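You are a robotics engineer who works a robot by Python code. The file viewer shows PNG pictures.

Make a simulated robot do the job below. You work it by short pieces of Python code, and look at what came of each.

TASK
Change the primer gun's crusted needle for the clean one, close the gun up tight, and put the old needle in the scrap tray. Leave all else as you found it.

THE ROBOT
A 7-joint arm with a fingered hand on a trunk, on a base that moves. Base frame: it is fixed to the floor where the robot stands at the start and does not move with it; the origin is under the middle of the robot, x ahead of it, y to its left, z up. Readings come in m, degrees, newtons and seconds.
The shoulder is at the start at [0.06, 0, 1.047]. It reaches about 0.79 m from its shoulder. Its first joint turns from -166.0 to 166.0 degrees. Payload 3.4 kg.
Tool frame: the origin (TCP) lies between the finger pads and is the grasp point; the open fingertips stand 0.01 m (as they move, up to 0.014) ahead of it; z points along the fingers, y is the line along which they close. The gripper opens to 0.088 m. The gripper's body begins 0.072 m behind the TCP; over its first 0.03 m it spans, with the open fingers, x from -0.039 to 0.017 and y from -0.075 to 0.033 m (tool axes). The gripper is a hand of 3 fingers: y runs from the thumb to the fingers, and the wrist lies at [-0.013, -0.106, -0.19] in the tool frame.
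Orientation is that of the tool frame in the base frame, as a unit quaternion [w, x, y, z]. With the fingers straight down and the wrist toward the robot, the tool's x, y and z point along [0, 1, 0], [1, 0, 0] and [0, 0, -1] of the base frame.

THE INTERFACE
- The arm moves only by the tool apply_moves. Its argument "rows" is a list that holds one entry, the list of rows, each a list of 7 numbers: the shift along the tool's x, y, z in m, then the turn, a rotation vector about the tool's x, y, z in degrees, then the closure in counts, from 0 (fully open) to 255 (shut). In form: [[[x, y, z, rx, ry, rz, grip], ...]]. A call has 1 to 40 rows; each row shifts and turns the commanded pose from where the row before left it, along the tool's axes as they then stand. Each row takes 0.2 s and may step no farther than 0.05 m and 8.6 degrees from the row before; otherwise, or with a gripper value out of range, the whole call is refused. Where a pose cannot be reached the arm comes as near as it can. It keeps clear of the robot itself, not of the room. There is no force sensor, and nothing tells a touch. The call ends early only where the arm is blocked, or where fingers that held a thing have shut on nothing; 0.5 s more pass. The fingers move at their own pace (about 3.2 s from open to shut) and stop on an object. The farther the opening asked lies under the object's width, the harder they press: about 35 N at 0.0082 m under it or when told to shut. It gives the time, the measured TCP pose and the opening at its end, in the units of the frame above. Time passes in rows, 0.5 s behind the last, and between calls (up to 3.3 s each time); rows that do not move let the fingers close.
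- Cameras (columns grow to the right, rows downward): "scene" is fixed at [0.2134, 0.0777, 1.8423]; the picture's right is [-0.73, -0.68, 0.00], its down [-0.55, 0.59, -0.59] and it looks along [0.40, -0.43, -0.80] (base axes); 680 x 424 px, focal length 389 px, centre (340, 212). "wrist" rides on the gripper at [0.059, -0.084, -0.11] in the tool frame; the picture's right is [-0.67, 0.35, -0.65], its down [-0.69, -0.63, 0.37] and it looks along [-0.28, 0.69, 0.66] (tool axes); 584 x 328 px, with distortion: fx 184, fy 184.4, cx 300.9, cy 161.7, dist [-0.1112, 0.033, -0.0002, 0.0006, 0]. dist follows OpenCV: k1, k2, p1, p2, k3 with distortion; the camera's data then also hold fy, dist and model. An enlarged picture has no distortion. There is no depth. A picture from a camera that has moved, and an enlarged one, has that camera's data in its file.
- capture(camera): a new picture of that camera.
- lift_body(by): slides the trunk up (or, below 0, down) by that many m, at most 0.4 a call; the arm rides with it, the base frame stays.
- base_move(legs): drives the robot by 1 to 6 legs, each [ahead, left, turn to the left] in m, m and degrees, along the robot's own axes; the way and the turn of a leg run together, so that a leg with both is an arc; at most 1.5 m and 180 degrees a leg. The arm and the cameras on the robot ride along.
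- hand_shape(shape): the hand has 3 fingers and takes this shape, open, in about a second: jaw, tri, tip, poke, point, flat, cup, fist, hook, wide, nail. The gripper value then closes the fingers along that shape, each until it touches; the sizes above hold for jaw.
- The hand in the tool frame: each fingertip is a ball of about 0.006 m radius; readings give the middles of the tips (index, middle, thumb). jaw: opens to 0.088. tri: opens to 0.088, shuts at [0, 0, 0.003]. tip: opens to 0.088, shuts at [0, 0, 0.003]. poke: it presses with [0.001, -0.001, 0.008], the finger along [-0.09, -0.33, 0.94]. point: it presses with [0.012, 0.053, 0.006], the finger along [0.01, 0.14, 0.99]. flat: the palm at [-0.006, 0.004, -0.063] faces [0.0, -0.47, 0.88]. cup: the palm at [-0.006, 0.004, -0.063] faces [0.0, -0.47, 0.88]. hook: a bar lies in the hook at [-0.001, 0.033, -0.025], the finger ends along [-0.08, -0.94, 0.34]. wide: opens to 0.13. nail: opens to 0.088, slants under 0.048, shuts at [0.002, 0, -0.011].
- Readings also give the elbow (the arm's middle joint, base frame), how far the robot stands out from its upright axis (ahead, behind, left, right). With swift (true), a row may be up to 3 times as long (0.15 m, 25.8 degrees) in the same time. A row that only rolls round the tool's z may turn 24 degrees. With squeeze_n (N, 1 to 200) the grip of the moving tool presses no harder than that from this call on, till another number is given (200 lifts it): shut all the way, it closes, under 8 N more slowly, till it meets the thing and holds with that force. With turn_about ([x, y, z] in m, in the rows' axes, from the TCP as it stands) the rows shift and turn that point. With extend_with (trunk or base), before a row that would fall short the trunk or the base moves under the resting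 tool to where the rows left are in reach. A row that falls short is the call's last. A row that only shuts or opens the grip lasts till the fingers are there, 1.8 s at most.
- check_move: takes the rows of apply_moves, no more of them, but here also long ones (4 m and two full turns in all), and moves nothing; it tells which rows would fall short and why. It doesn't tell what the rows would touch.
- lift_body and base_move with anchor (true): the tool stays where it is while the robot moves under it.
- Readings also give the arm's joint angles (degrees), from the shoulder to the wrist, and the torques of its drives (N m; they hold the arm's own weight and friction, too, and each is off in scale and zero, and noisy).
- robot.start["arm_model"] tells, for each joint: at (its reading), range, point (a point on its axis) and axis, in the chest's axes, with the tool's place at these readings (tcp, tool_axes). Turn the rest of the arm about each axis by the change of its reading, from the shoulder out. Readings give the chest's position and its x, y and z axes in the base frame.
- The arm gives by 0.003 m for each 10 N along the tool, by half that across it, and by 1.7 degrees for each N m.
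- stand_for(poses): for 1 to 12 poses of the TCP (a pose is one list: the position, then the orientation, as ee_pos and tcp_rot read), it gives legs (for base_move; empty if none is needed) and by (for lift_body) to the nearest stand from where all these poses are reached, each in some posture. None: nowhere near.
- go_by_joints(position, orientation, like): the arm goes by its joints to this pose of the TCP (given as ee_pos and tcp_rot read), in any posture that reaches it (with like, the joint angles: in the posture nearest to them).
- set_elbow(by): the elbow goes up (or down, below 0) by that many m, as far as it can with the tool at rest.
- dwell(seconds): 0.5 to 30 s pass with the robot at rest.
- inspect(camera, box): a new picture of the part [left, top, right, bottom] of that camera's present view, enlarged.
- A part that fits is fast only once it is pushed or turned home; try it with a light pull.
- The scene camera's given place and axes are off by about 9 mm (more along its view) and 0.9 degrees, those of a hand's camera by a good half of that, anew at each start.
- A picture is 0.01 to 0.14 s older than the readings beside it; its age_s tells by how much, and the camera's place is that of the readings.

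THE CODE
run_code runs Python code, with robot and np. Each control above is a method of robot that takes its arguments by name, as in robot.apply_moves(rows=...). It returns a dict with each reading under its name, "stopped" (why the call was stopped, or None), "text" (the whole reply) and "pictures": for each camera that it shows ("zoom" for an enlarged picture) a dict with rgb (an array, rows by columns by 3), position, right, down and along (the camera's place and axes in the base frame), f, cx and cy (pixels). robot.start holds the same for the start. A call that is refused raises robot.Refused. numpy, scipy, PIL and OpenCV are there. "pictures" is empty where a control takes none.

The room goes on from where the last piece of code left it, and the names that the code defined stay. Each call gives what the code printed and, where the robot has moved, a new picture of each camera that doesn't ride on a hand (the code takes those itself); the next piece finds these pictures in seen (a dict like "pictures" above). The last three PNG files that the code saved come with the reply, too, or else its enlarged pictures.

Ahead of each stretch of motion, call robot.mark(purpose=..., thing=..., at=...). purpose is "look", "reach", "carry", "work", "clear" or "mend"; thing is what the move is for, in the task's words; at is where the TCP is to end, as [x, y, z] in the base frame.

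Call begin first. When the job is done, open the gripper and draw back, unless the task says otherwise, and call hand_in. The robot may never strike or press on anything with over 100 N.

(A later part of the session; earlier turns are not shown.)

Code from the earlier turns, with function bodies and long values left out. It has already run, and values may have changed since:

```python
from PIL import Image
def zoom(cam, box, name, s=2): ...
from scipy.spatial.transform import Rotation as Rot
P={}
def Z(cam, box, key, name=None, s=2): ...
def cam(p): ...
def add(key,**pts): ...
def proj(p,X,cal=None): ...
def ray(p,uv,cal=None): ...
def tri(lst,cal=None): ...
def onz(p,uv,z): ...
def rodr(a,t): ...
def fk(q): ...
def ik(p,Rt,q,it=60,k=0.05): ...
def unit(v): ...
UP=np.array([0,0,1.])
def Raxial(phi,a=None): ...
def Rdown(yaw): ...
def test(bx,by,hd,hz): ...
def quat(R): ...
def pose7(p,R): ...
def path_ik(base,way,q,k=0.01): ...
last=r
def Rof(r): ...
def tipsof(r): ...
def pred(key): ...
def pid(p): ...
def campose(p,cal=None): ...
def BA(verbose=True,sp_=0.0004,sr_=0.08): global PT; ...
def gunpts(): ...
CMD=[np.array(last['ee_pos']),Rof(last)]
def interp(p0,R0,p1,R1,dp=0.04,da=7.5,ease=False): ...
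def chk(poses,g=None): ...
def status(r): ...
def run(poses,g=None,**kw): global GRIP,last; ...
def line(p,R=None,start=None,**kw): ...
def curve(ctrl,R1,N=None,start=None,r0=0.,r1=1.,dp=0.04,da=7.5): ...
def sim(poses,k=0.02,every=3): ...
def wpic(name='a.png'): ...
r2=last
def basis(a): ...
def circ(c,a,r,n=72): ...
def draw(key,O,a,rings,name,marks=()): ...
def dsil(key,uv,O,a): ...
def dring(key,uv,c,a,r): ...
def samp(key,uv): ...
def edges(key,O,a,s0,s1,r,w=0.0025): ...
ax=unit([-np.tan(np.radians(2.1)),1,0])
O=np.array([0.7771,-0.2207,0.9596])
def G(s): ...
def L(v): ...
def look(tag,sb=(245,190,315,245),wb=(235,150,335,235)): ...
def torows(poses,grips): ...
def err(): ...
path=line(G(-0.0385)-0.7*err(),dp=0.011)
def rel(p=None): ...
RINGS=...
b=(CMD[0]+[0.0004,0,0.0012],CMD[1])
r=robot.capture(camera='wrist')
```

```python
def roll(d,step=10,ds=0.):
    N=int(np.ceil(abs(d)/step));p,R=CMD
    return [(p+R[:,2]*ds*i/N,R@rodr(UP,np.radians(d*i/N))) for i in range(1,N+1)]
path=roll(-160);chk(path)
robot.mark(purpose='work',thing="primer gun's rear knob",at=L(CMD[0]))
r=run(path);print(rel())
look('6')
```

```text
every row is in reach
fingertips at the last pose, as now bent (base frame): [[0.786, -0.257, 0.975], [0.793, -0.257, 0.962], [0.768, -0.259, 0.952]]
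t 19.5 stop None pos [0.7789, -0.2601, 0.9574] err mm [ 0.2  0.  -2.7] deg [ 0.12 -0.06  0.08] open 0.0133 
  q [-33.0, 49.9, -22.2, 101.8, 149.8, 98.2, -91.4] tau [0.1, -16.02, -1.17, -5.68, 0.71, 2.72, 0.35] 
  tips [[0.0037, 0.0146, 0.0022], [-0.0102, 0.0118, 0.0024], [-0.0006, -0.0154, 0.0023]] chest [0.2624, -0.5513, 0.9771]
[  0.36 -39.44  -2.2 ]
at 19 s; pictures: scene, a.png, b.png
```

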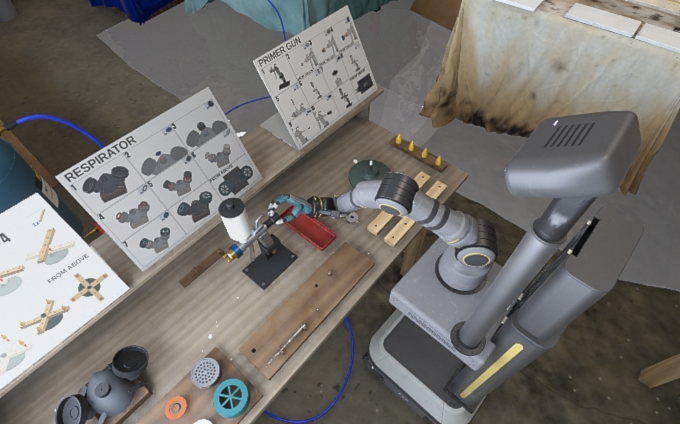

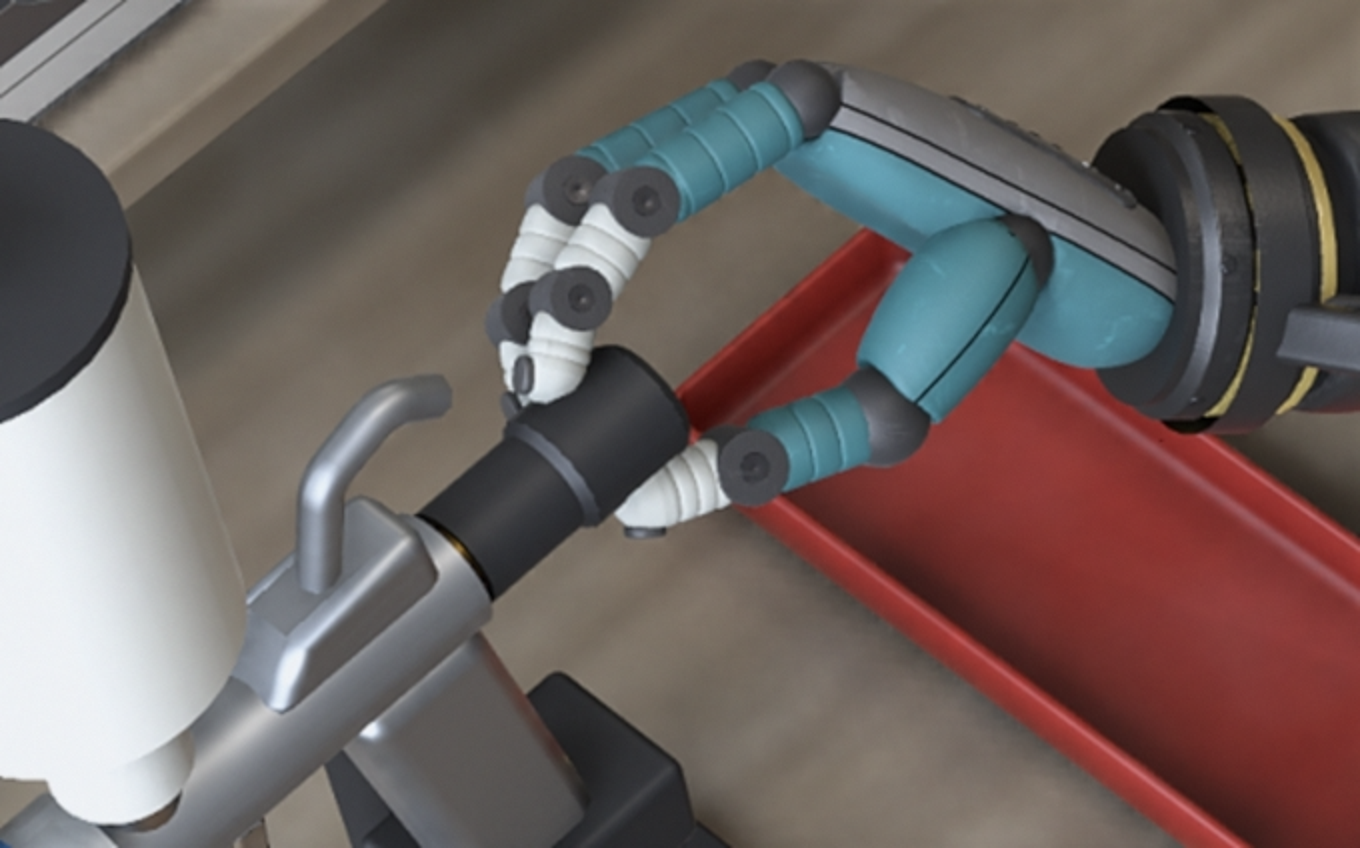

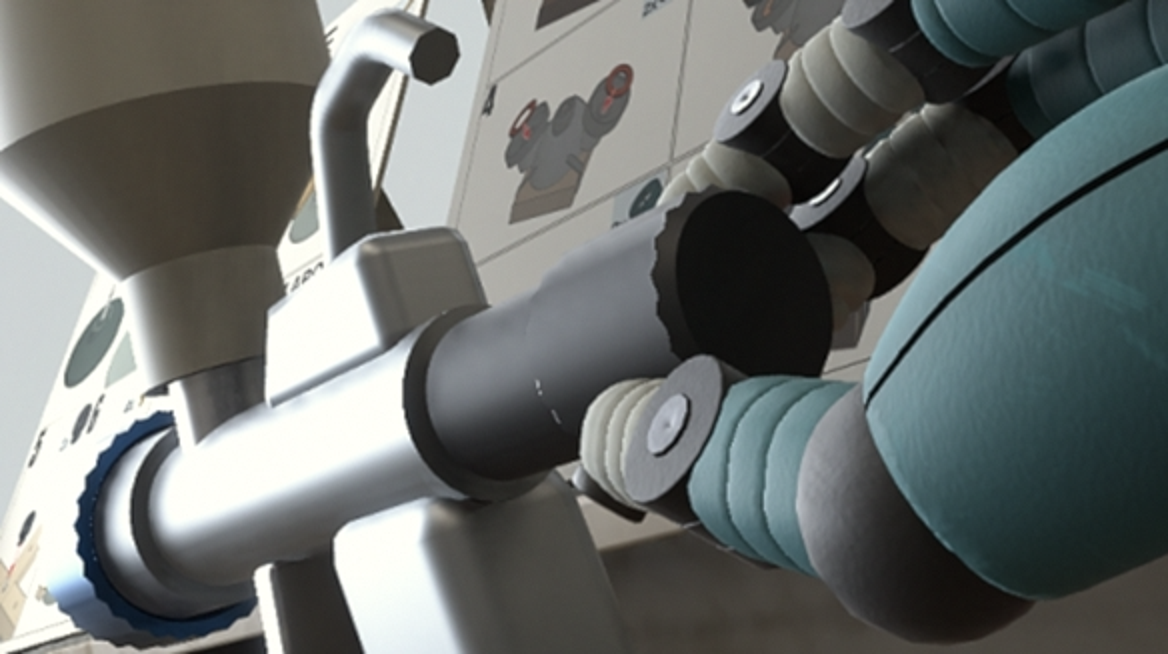

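```python
def prof(key,s0,s1,r,ang,n=201):
    e1,e2=basis(ax);s=np.linspace(s0,s1,n);t=np.radians(ang)
    X=O+s[None,:,None]*ax+r*(np.sin(t)[:,None,None]*e1+np.cos(t)[:,None,None]*e2)
    return s,samp(key,proj(key,X)).mean(0)
def stepS(key):
    s,I=prof(key,-0.036,-0.018,0.0113,np.linspace(-65,-15,12));b=I[:,2]-np.median(I[:,2]);i=np.argmax(b);w=np.clip(b-0.5*b[i],0,None)*(abs(s-s[i])<0.003);return round(1000*(w@s)/w.sum(),2)
print([stepS(k) for k in('s3','s4','s5','s6')])
robot.mark(purpose='work',thing="primer gun's rear knob",at=L(CMD[0]-0.002*ax))
r=run([(CMD[0]-0.002*ax-0.0005*UP,CMD[1])]);print(rel())
look('7');print(stepS('s7'))
```

```text
[np.float64(-24.49), np.float64(-24.51), np.float64(-24.51), np.float64(-24.96)]
t 20.1 stop None pos [0.779, -0.2603, 0.9573] err mm [ 0.3  1.8 -2.3] deg [ 0.12 -0.06  0.08] open 0.0133 
  q [-31.4, 49.5, -20.5, 101.8, 148.6, 97.7, -92.3] tau [1.59, -16.21, -1.61, -5.68, 1.0, 2.92, 0.39] 
  tips [[0.0037, 0.0146, 0.0022], [-0.0102, 0.0118, 0.0024], [-0.0006, -0.0154, 0.0023]] chest [0.2624, -0.5509, 0.9772]
[  0.45 -39.64  -2.3 ]
-24.97
at 20 s; pictures: scene, a.png, b.png
```

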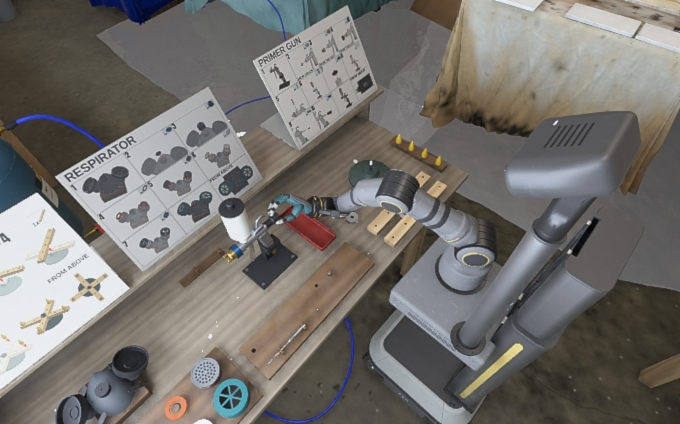

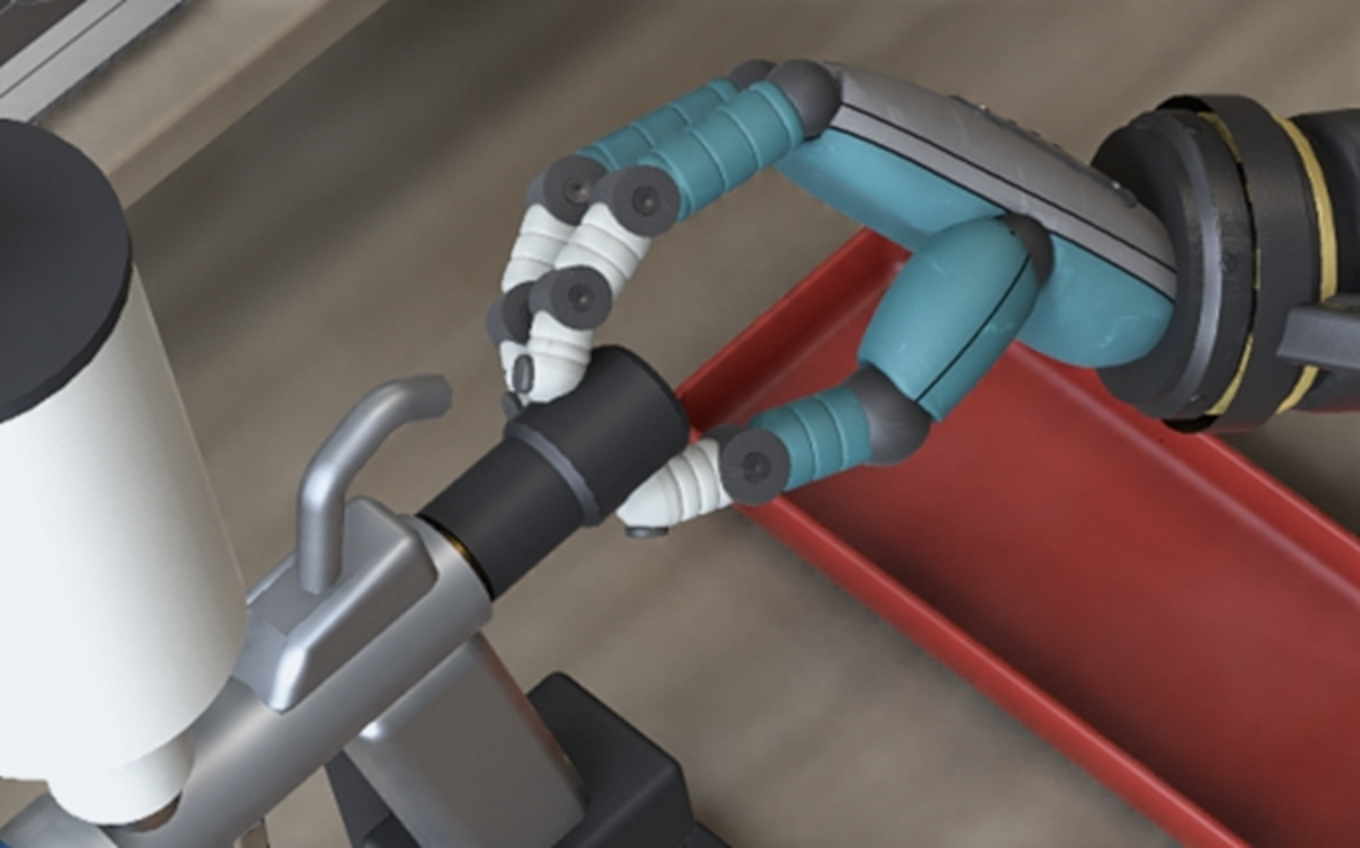

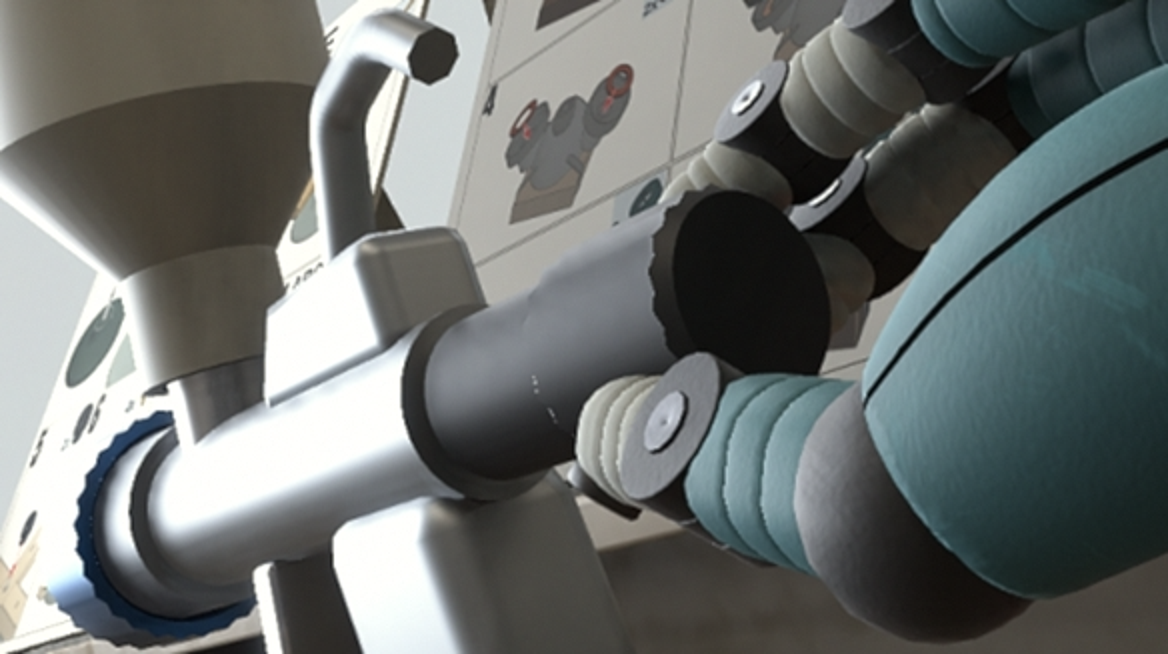

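```python
robot.mark(purpose='work',thing="primer gun's rear knob",at=L(CMD[0]+0.0015*ax))
r=run([tuple(CMD)],135);print(rel());look('8')
path=roll(160,20,0.0015)
r=run(path,135);print(rel());look('9')
Z('wrist',[195,20,460,170],'w9a','c.png');pred('w9a')
Image.fromarray(P['w8']['rgb']).resize((1168,654),Image.BICUBIC).save('a.png')
print(stepS('s9'))
```

```text
t 21.5 stop None pos [0.7782, -0.263, 0.9621] err mm [-0.5 -0.9  2.5] deg [0.08 0.2  0.19] open 0.0422 
  q [-31.4, 49.1, -20.7, 102.1, 148.4, 97.7, -91.8] tau [0.46, -11.18, -1.39, -3.64, 0.32, 0.56, 0.01] 
  tips [[0.0047, 0.0258, 0.0028], [-0.0092, 0.0266, 0.0033], [-0.0002, -0.0276, 0.0024]] chest [0.261, -0.5517, 0.9777]
[ -0.45 -42.31   2.5 ]
t 23.8 stop None pos [0.7793, -0.2609, 0.9597] err mm [ 0.6 -0.3  0.1] deg [-0.34  0.25  0.09] open 0.0418 
  q [-21.1, 47.5, -17.1, 63.2, 67.7, 94.5, 100.8] tau [0.93, -12.16, -0.62, -5.15, 0.58, 0.37, 0.0] 
  tips [[0.0047, 0.0258, 0.0028], [-0.0092, 0.0266, 0.0033], [-0.0002, -0.0276, 0.0024]] chest [0.2612, -0.5517, 0.9772]
[  0.73 -40.25   0.1 ]
w9a {'bolt1': (519, 214), 'bolt2': (325, 417), 'bolt3': (156, 335), 'bolt4': (325, 51), 'cBL': (308, 623), 'cBR': (1121, 33), 'hole1': (369, 622), 'hole2': (671, 425), 'ntail': (580, 586), 'peg': (799, 386), 'pin': (651, 536), 'sp1': (148, 542), 'sp2': (165, 554), 'sp3': (158, 578), 'sp4': (159, 608), 'sp5': (287, 618), 'sp6': (670, 256), 'sp7': (896, 102)}
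-24.97
at 24 s; pictures: scene, b.png, c.png, a.png
```

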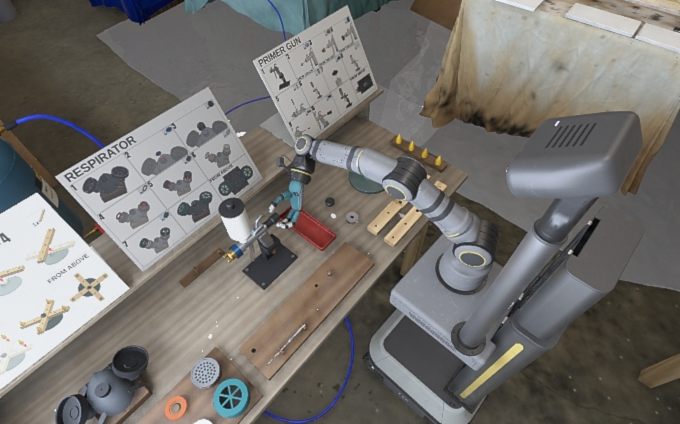

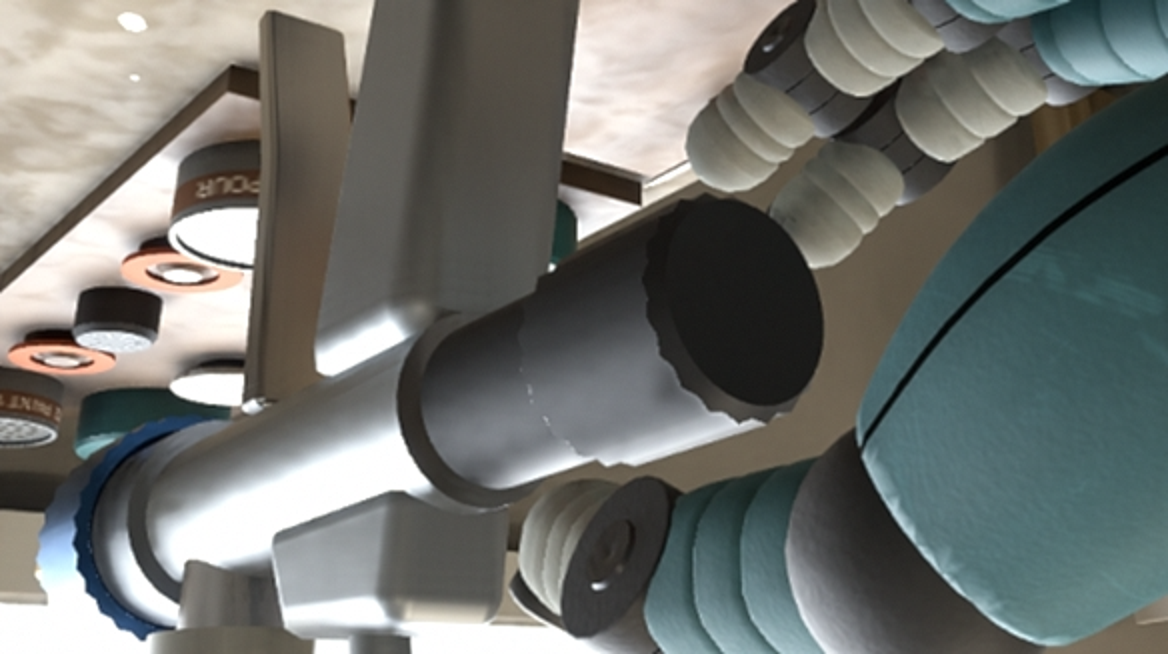

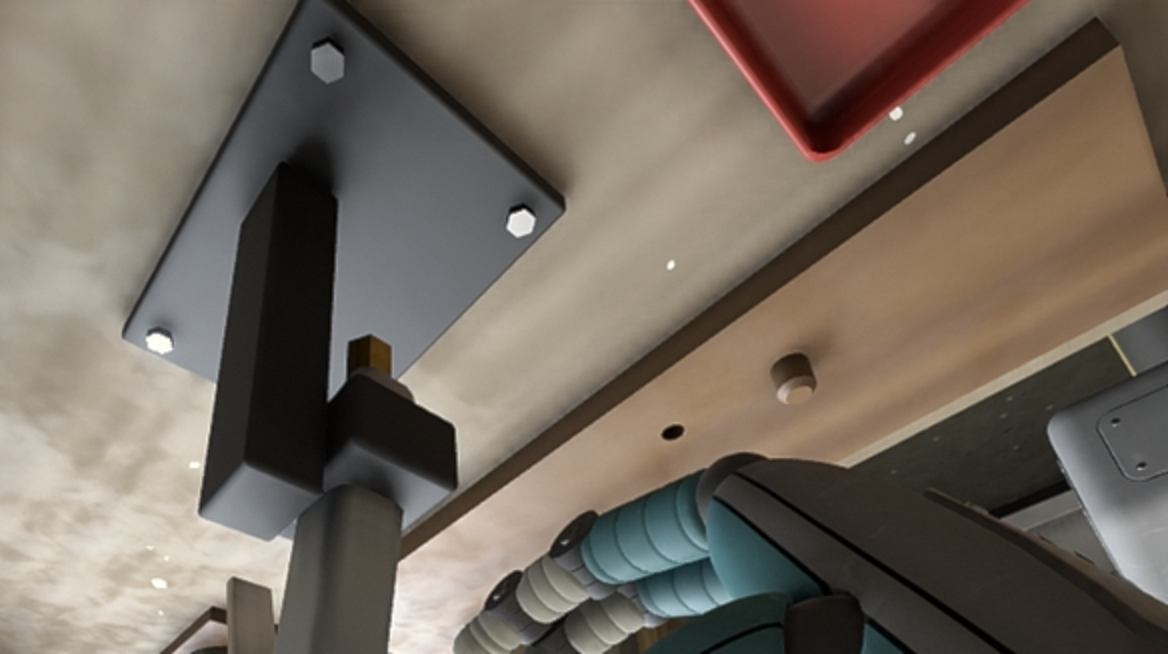

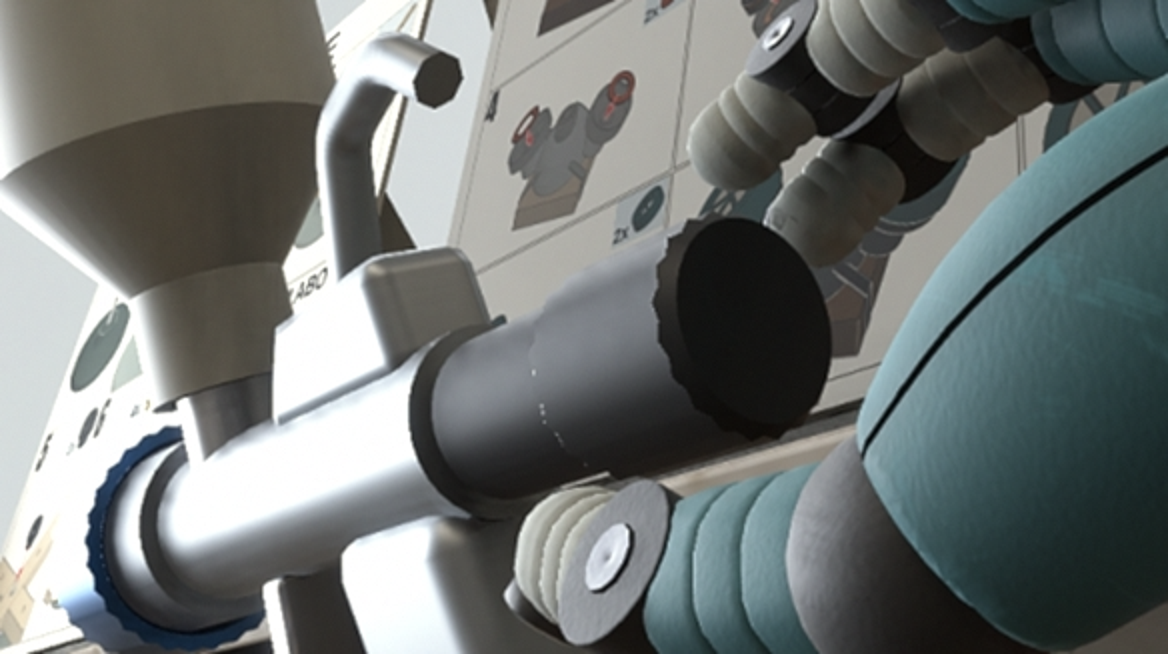

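```python
robot.mark(purpose='work',thing="primer gun's rear knob",at=L(CMD[0]-0.002*ax))
b=(CMD[0]+[0.0003,0,-0.0006],CMD[1])
r=run([b,b],[135,255],squeeze_n=20);print(rel());look('10')
r=run(roll(-160,10,-0.002));print(rel());look('11');print(stepS('s11'))
Image.fromarray(P['w10']['rgb']).resize((1168,654),Image.BICUBIC).save('c.png')
```

```text
t 25.8 stop None pos [0.779, -0.261, 0.9598] err mm [ 0.  -0.4  0.8] deg [-0.23  0.25 -0.11] open 0.0183 
  q [-21.0, 47.8, -17.0, 62.9, 67.9, 94.4, 100.8] tau [0.34, -11.97, -0.76, -4.95, 0.41, 0.59, -0.02] 
  tips [[0.0052, 0.0155, 0.0034], [-0.0097, 0.0126, 0.0035], [-0.0004, -0.0162, 0.0021]] chest [0.2613, -0.5516, 0.9772]
[  0.42 -40.34   0.2 ]
t 29.7 stop None pos [0.7789, -0.2613, 0.96] err mm [-0.2  1.3  1. ] deg [ 0.05 -0.02  0.11] open 0.0167 
  q [-26.6, 48.2, -14.8, 101.9, 145.0, 95.9, -94.8] tau [1.46, -9.89, -1.27, -2.94, 0.03, 0.43, -0.03] 
  tips [[0.0055, 0.0137, 0.0024], [-0.0097, 0.0126, 0.0035], [-0.0002, -0.0153, 0.0014]] chest [0.261, -0.5515, 0.9777]
[  0.31 -40.64   0.4 ]
-25.43
at 30 s; pictures: scene, a.png, b.png, c.png
```

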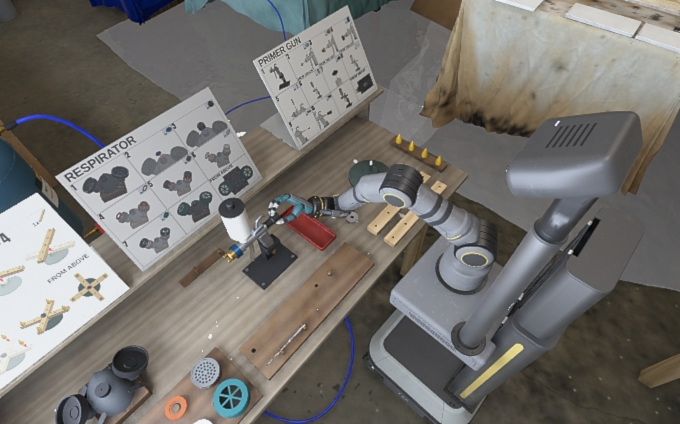

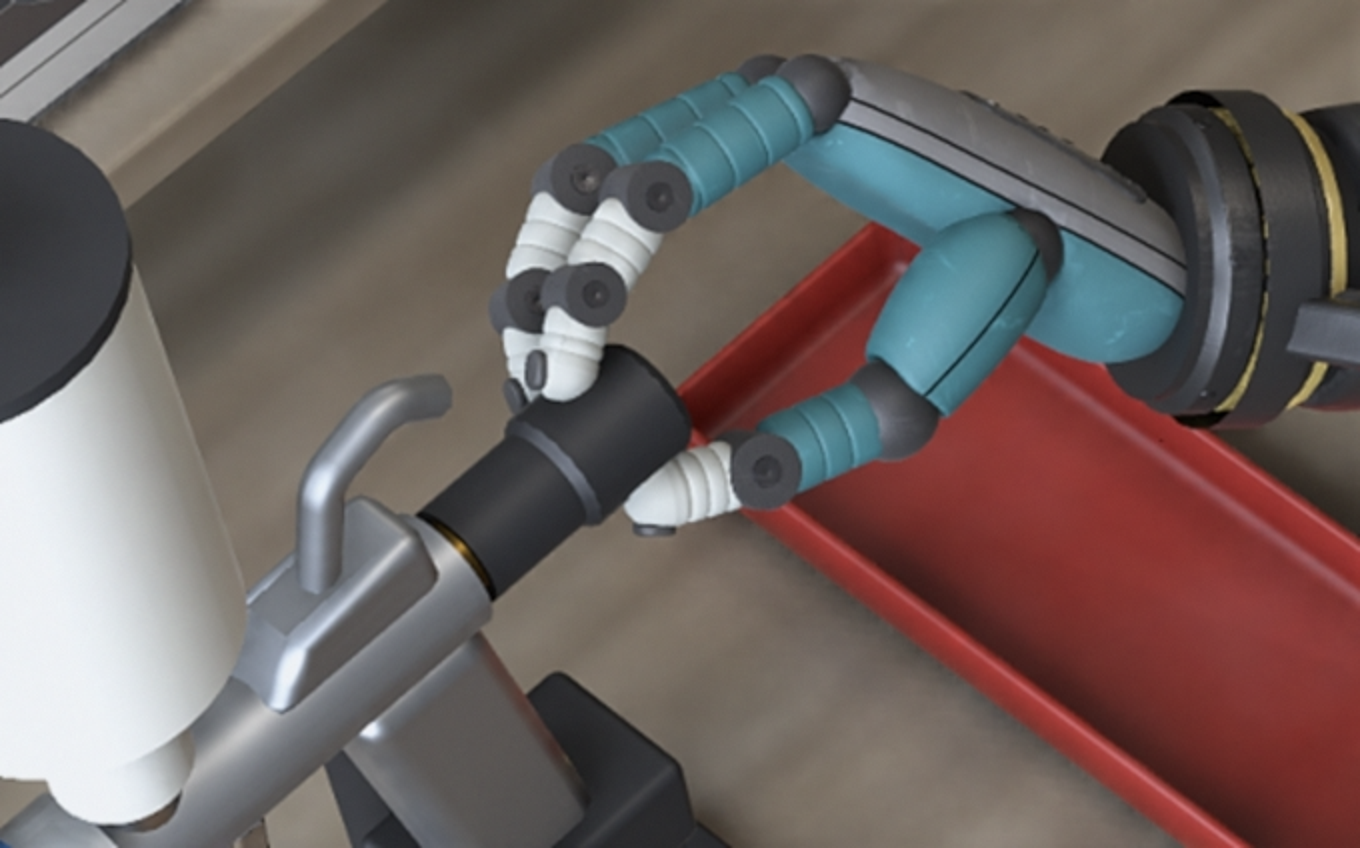

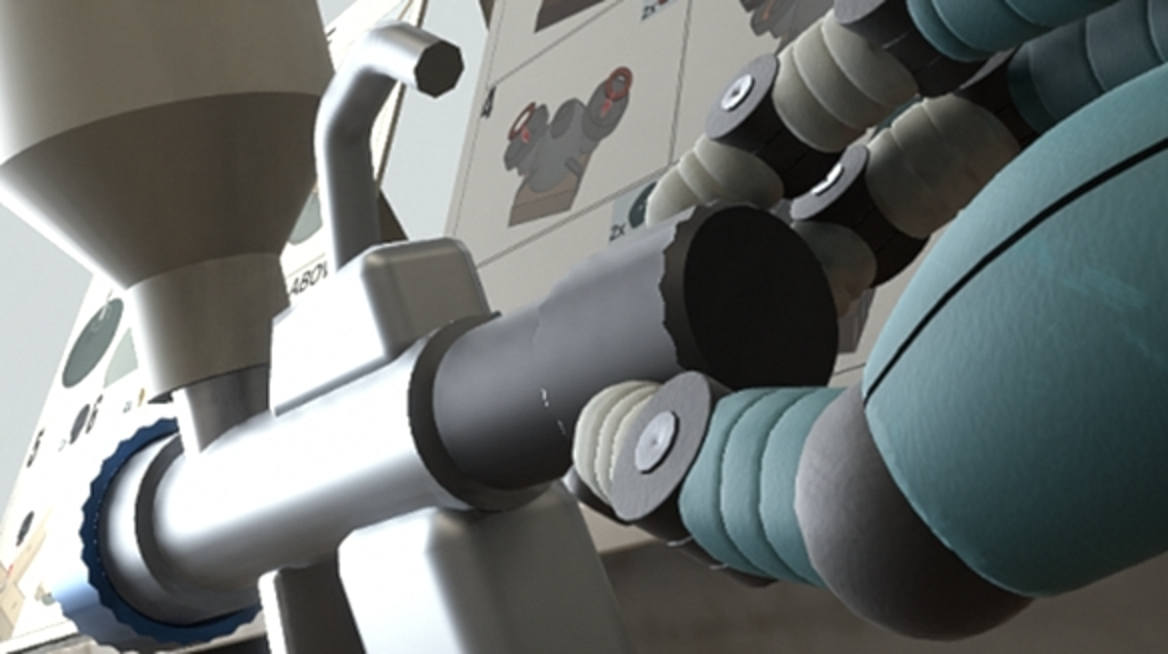

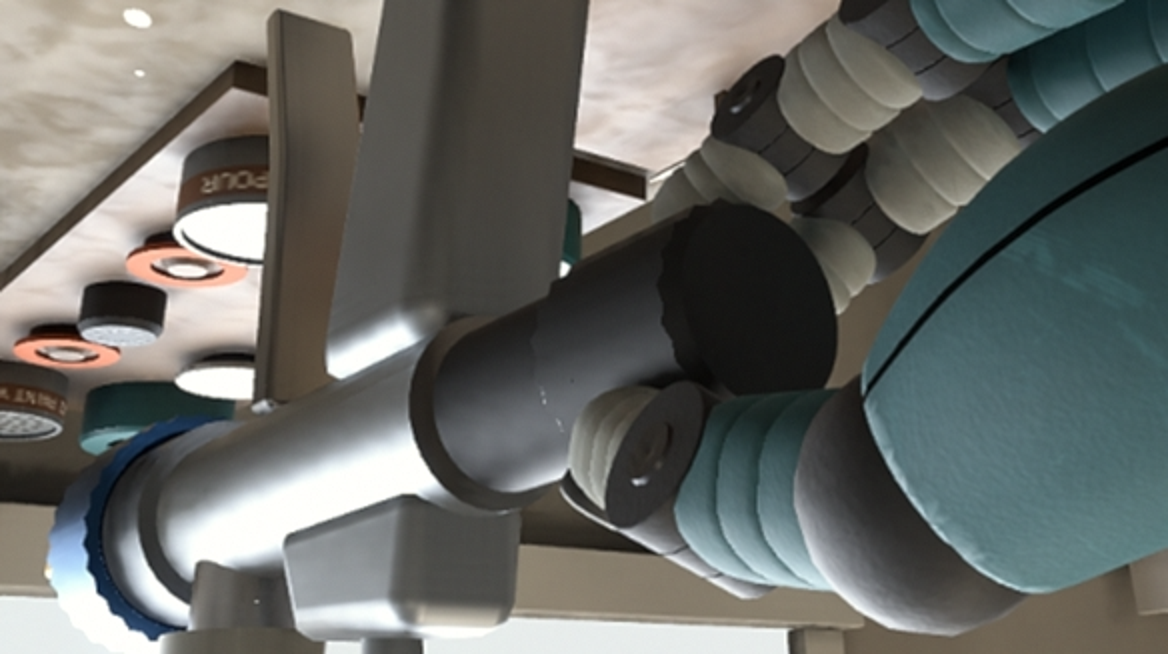

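```python
def stroke(tag):
    robot.mark(purpose='work',thing="primer gun's rear knob",at=L(CMD[0]-0.0005*ax))
    path=[tuple(CMD)]+roll(160,20,0.0016);path+=[path[-1]]*2
    r=run(path,[135]*(len(path)-1)+[255],squeeze_n=20)
    assert r['stopped'] is None and 0.014<r['opening']<0.024
    r=run(roll(-160,10,-0.002));print(rel());look(tag);print(stepS('s'+tag))
stroke('12')
```

```text
t 35.2 stop None pos [0.7788, -0.2622, 0.9596] err mm [-0.2 -1.2  0.6] deg [-0.12  0.17  0.28] open 0.0167 
  q [-20.9, 47.8, -16.8, 63.2, 67.6, 94.3, 100.3] tau [0.93, -13.55, -0.93, -5.42, 0.93, 0.17, -0.09] 
  tips [[0.0051, 0.0133, 0.004], [-0.0086, 0.0118, 0.003], [0.0002, -0.0174, 0.0019]] chest [0.2612, -0.5515, 0.9779]
t 39.0 stop None pos [0.7789, -0.2608, 0.9635] err mm [-0.2  2.2  4.5] deg [-0.05 -0.13 -0.29] open 0.0152 
  q [-25.0, 47.3, -12.9, 102.3, 144.0, 94.9, -95.8] tau [1.1, -7.76, -1.71, -1.31, -0.09, -0.87, -0.24] 
  tips [[0.0001, 0.0137, 0.0033], [-0.0086, 0.0118, 0.003], [0.0027, -0.0162, 0.0019]] chest [0.2608, -0.5521, 0.9776]
[  0.33 -40.14   3.9 ]
-25.78
at 39 s; pictures: scene, a.png, b.png
```

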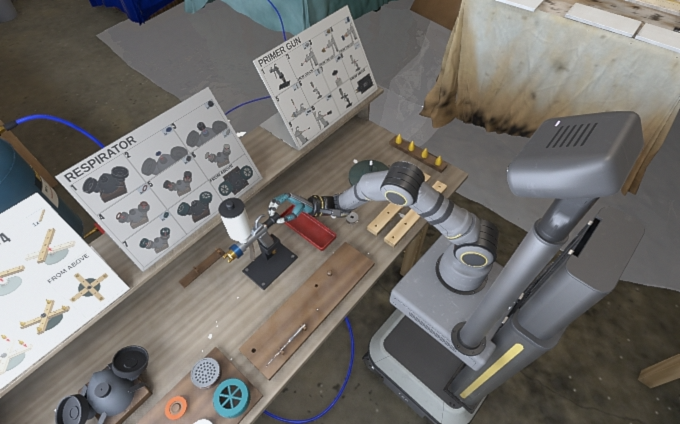

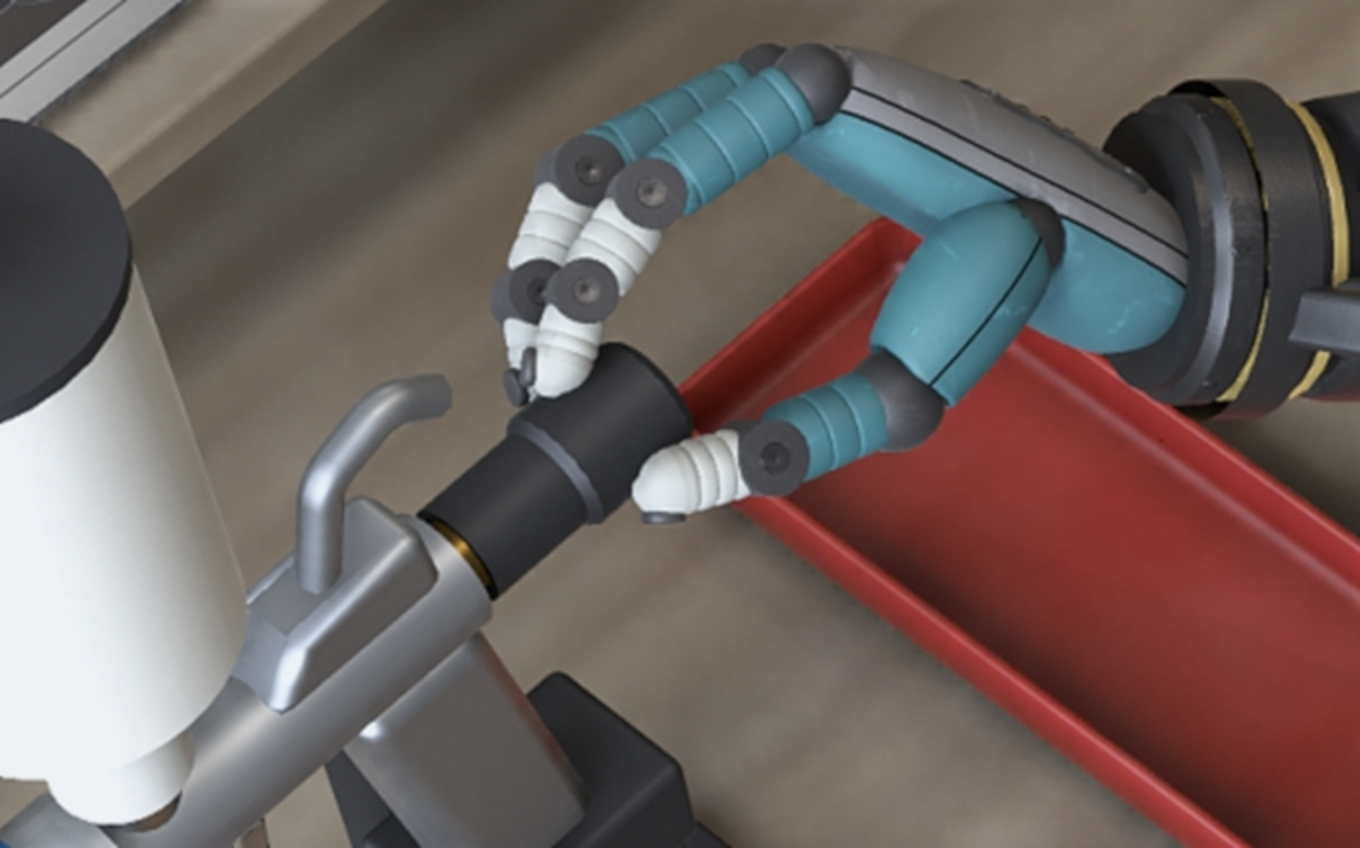

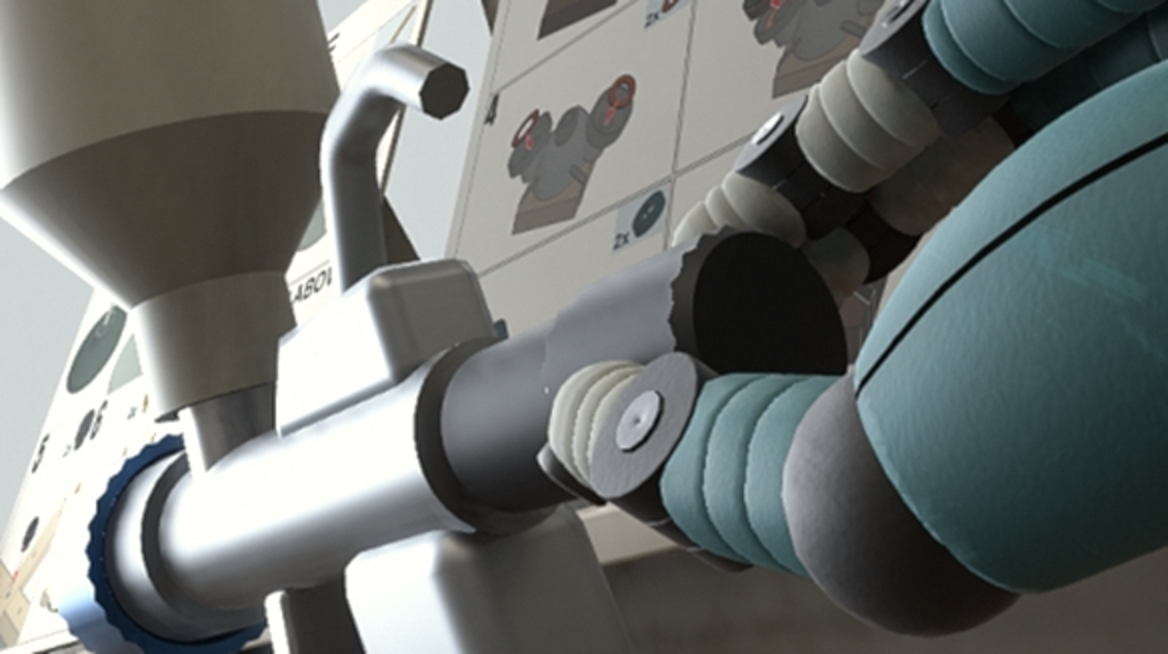

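```python
AXC=CMD[0].copy()   # commanded point that lies on the gun's axis
robot.mark(purpose='work',thing="primer gun's rear knob",at=L(CMD[0]-0.0015*ax+0.0018*UP))
r=run([(CMD[0]-0.0015*ax+0.0018*UP,CMD[1])]);print(rel())
look('13');print(stepS('s13'))
```

```text
t 39.7 stop None pos [0.7775, -0.2617, 0.9645] err mm [-1.6  2.8  3.7] deg [-0.05 -0.13 -0.29] open 0.0139 
  q [-24.9, 47.0, -12.9, 102.5, 143.8, 94.9, -95.7] tau [3.06, -7.88, -2.87, -2.03, 0.33, -1.06, -0.23] 
  tips [[0.0018, 0.0107, 0.0026], [-0.009, 0.0133, 0.0033], [-0.0019, -0.017, 0.0017]] chest [0.2605, -0.552, 0.9775]
[ -1.1  -40.99   4.9 ]
-25.81
at 40 s; pictures: scene, a.png, b.png
```

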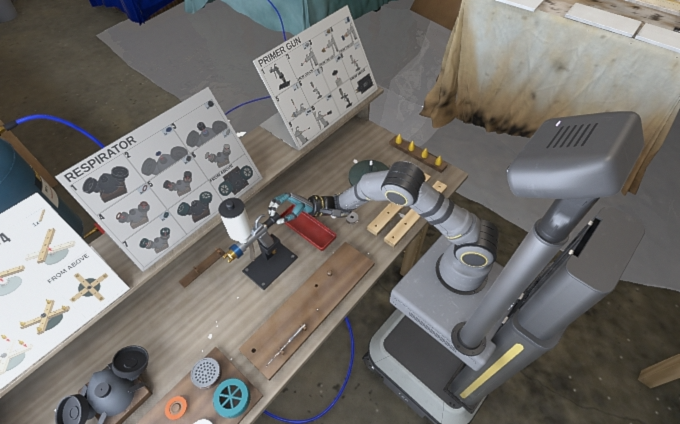

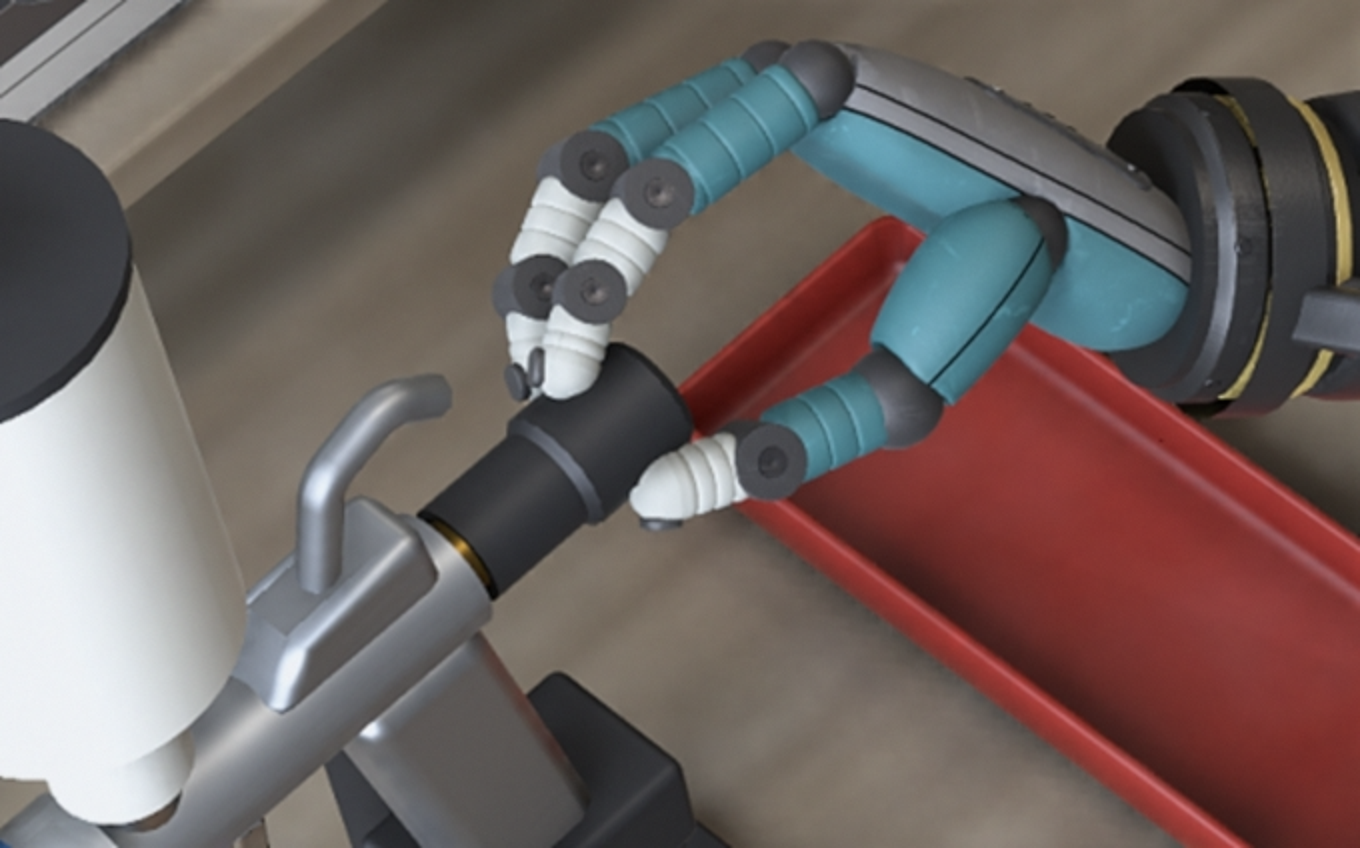

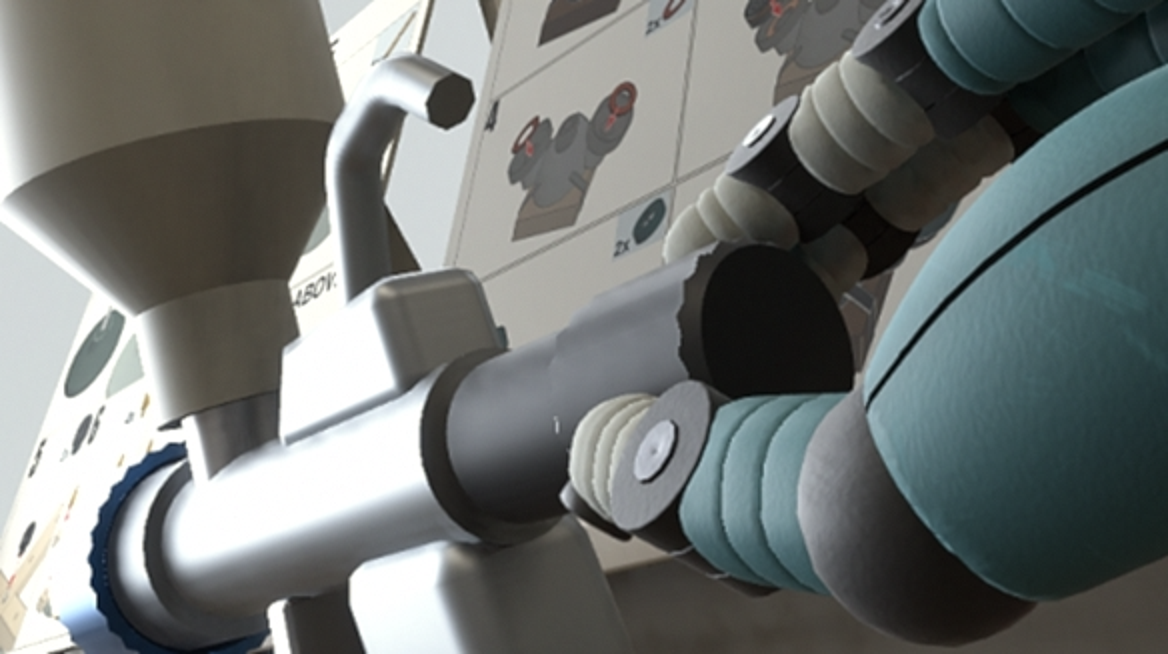

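```python
def stroke(tag,p,sq=20,pull=0.0018):
    robot.mark(purpose='work',thing="primer gun's rear knob",at=L(p-0.0005*ax))
    R=CMD[1];p0=p+ax*((CMD[0]-p)@ax)
    path=[(p0,R),(p0,R)]+[(p0+(p-p0)*i/8,R@rodr(UP,np.radians(20*i))) for i in range(1,9)];path+=[path[-1]]*2
    r=run(path,[135]*(len(path)-1)+[255],squeeze_n=sq)
    assert r['stopped'] is None and 0.014<r['opening']<0.024
    r=run(roll(-160,10,-pull));print(rel());look(tag);print(stepS('s'+tag))
stroke('14',AXC+0.0016*ax+0.0003*UP,15)
```

```text
t 44.2 stop None pos [0.7803, -0.2612, 0.9591] err mm [ 1.3  0.2 -0.2] deg [-0.26  0.07  0.07] open 0.0176 
  q [-19.8, 47.4, -14.8, 62.9, 66.2, 93.7, 101.1] tau [0.72, -12.44, -0.77, -4.65, 0.4, 0.46, -0.04] 
  tips [[0.0062, 0.015, 0.0031], [-0.0098, 0.0131, 0.0029], [-0.0006, -0.0151, 0.0028]] chest [0.2615, -0.5513, 0.976]
t 48.0 stop None pos [0.778, -0.2615, 0.9611] err mm [-1.1  1.7  1.8] deg [0.08 0.05 0.19] open 0.0173 
  q [-23.5, 47.4, -11.2, 102.0, 142.8, 94.5, -96.3] tau [1.49, -12.04, -0.81, -4.57, 0.67, 1.09, 0.02] 
  tips [[0.0053, 0.0152, 0.0032], [-0.009, 0.0133, 0.0025], [-0.0008, -0.0163, 0.002]] chest [0.2611, -0.5515, 0.9773]
[ -0.6  -40.81   1.5 ]
-26.23
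at 48 s; pictures: scene, a.png, b.png
```

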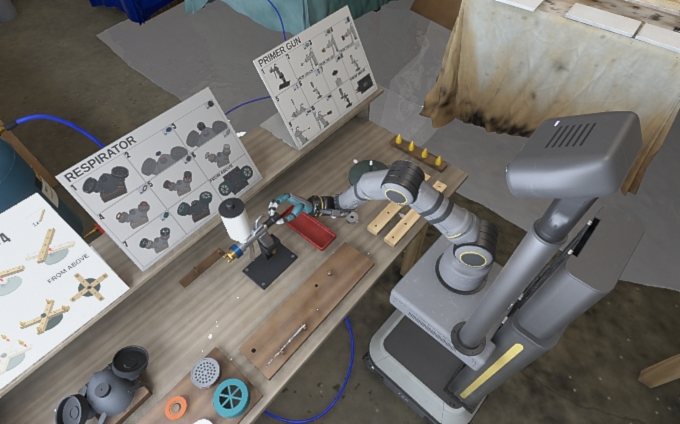

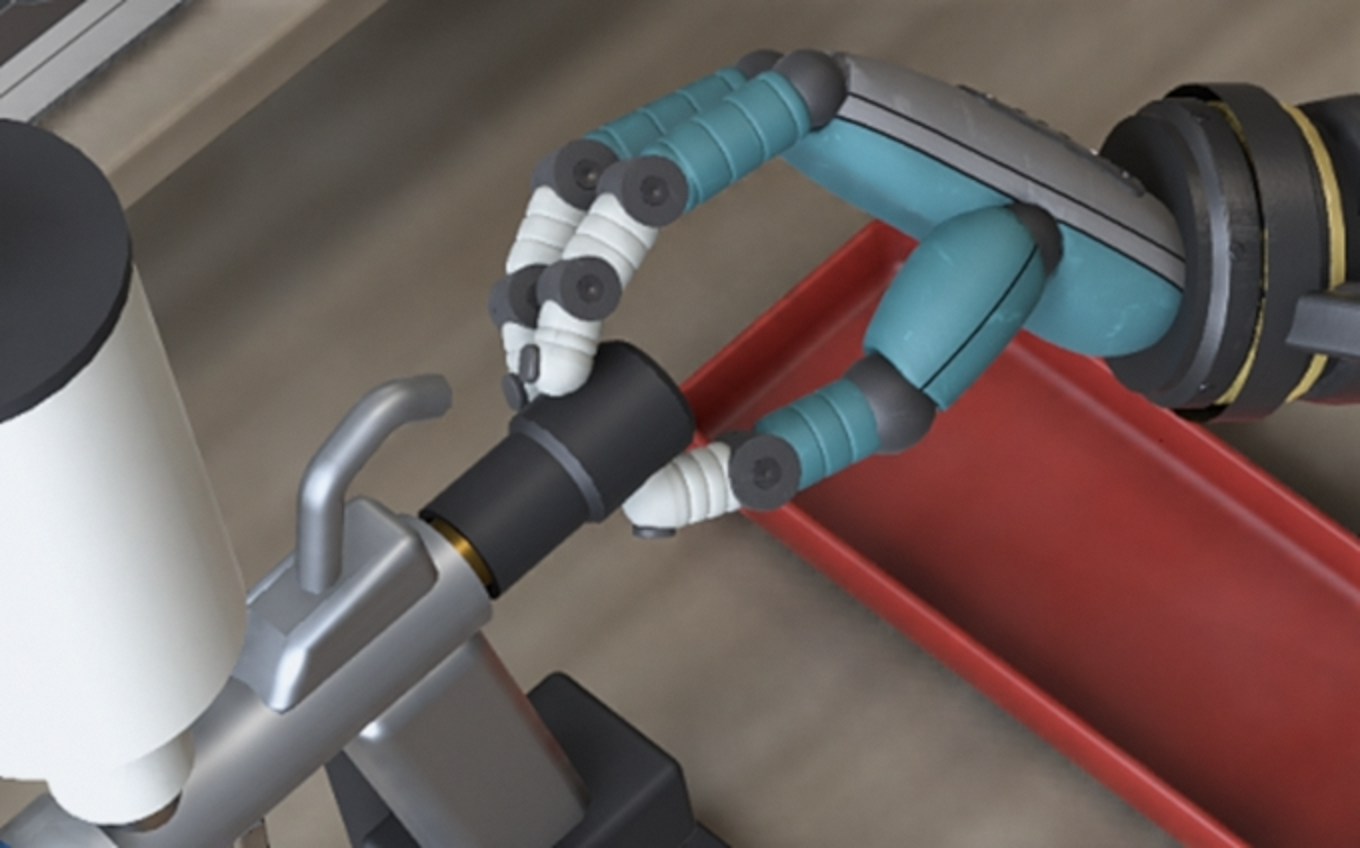

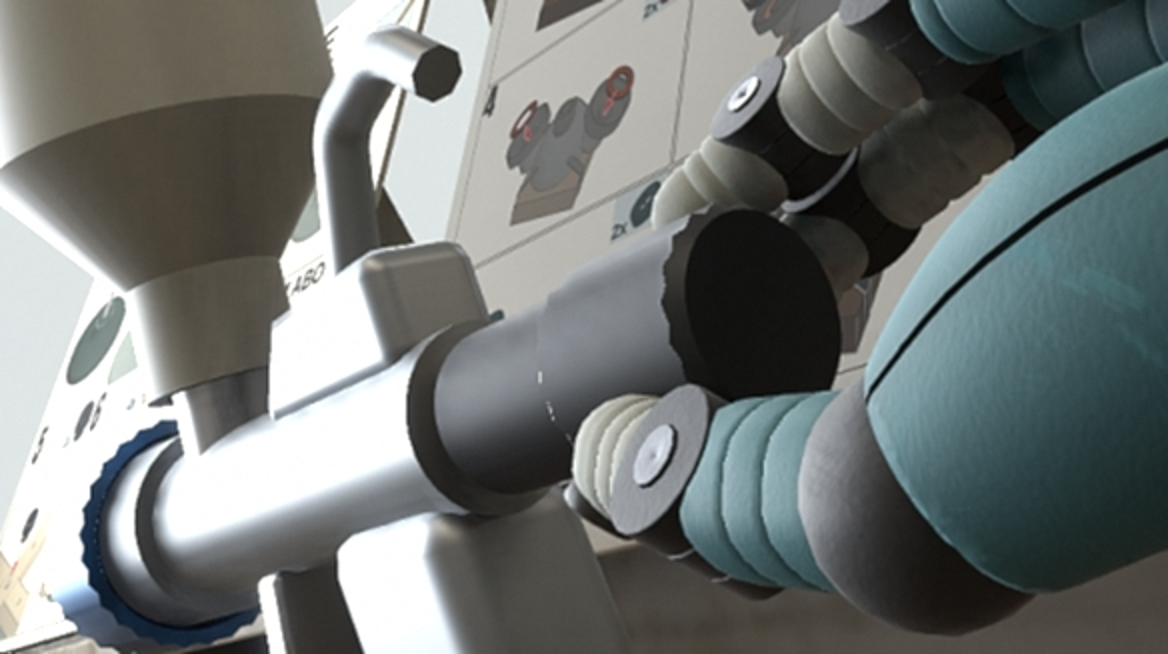

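```python
stroke('15',CMD[0]+0.0012*ax,15)
```

```text
t 53.5 stop None pos [0.7777, -0.2617, 0.9606] err mm [-1.3  0.3  1.3] deg [-0.18  0.09  0.05] open 0.0148 
  q [-19.1, 47.2, -13.7, 63.2, 65.6, 93.3, 101.0] tau [0.61, -13.24, -0.57, -5.27, 0.79, 0.34, -0.07] 
  tips [[0.0055, 0.0139, 0.0038], [-0.009, 0.0133, 0.0025], [-0.0003, -0.0159, 0.0037]] chest [0.2611, -0.5517, 0.9772]
t 57.2 stop None pos [0.7787, -0.2626, 0.9595] err mm [-0.4  1.2  0.2] deg [0.01 0.05 0.04] open 0.0141 
  q [-22.1, 47.2, -9.8, 102.1, 141.9, 94.2, -97.0] tau [1.15, -12.05, -0.64, -4.0, 0.28, 1.59, 0.09] 
  tips [[0.0062, 0.0143, 0.0041], [-0.009, 0.0133, 0.0025], [-0.0002, -0.0162, 0.0032]] chest [0.2616, -0.5513, 0.9771]
[  0.06 -41.93  -0.1 ]
-26.68
at 57 s; pictures: scene, a.png, b.png
```

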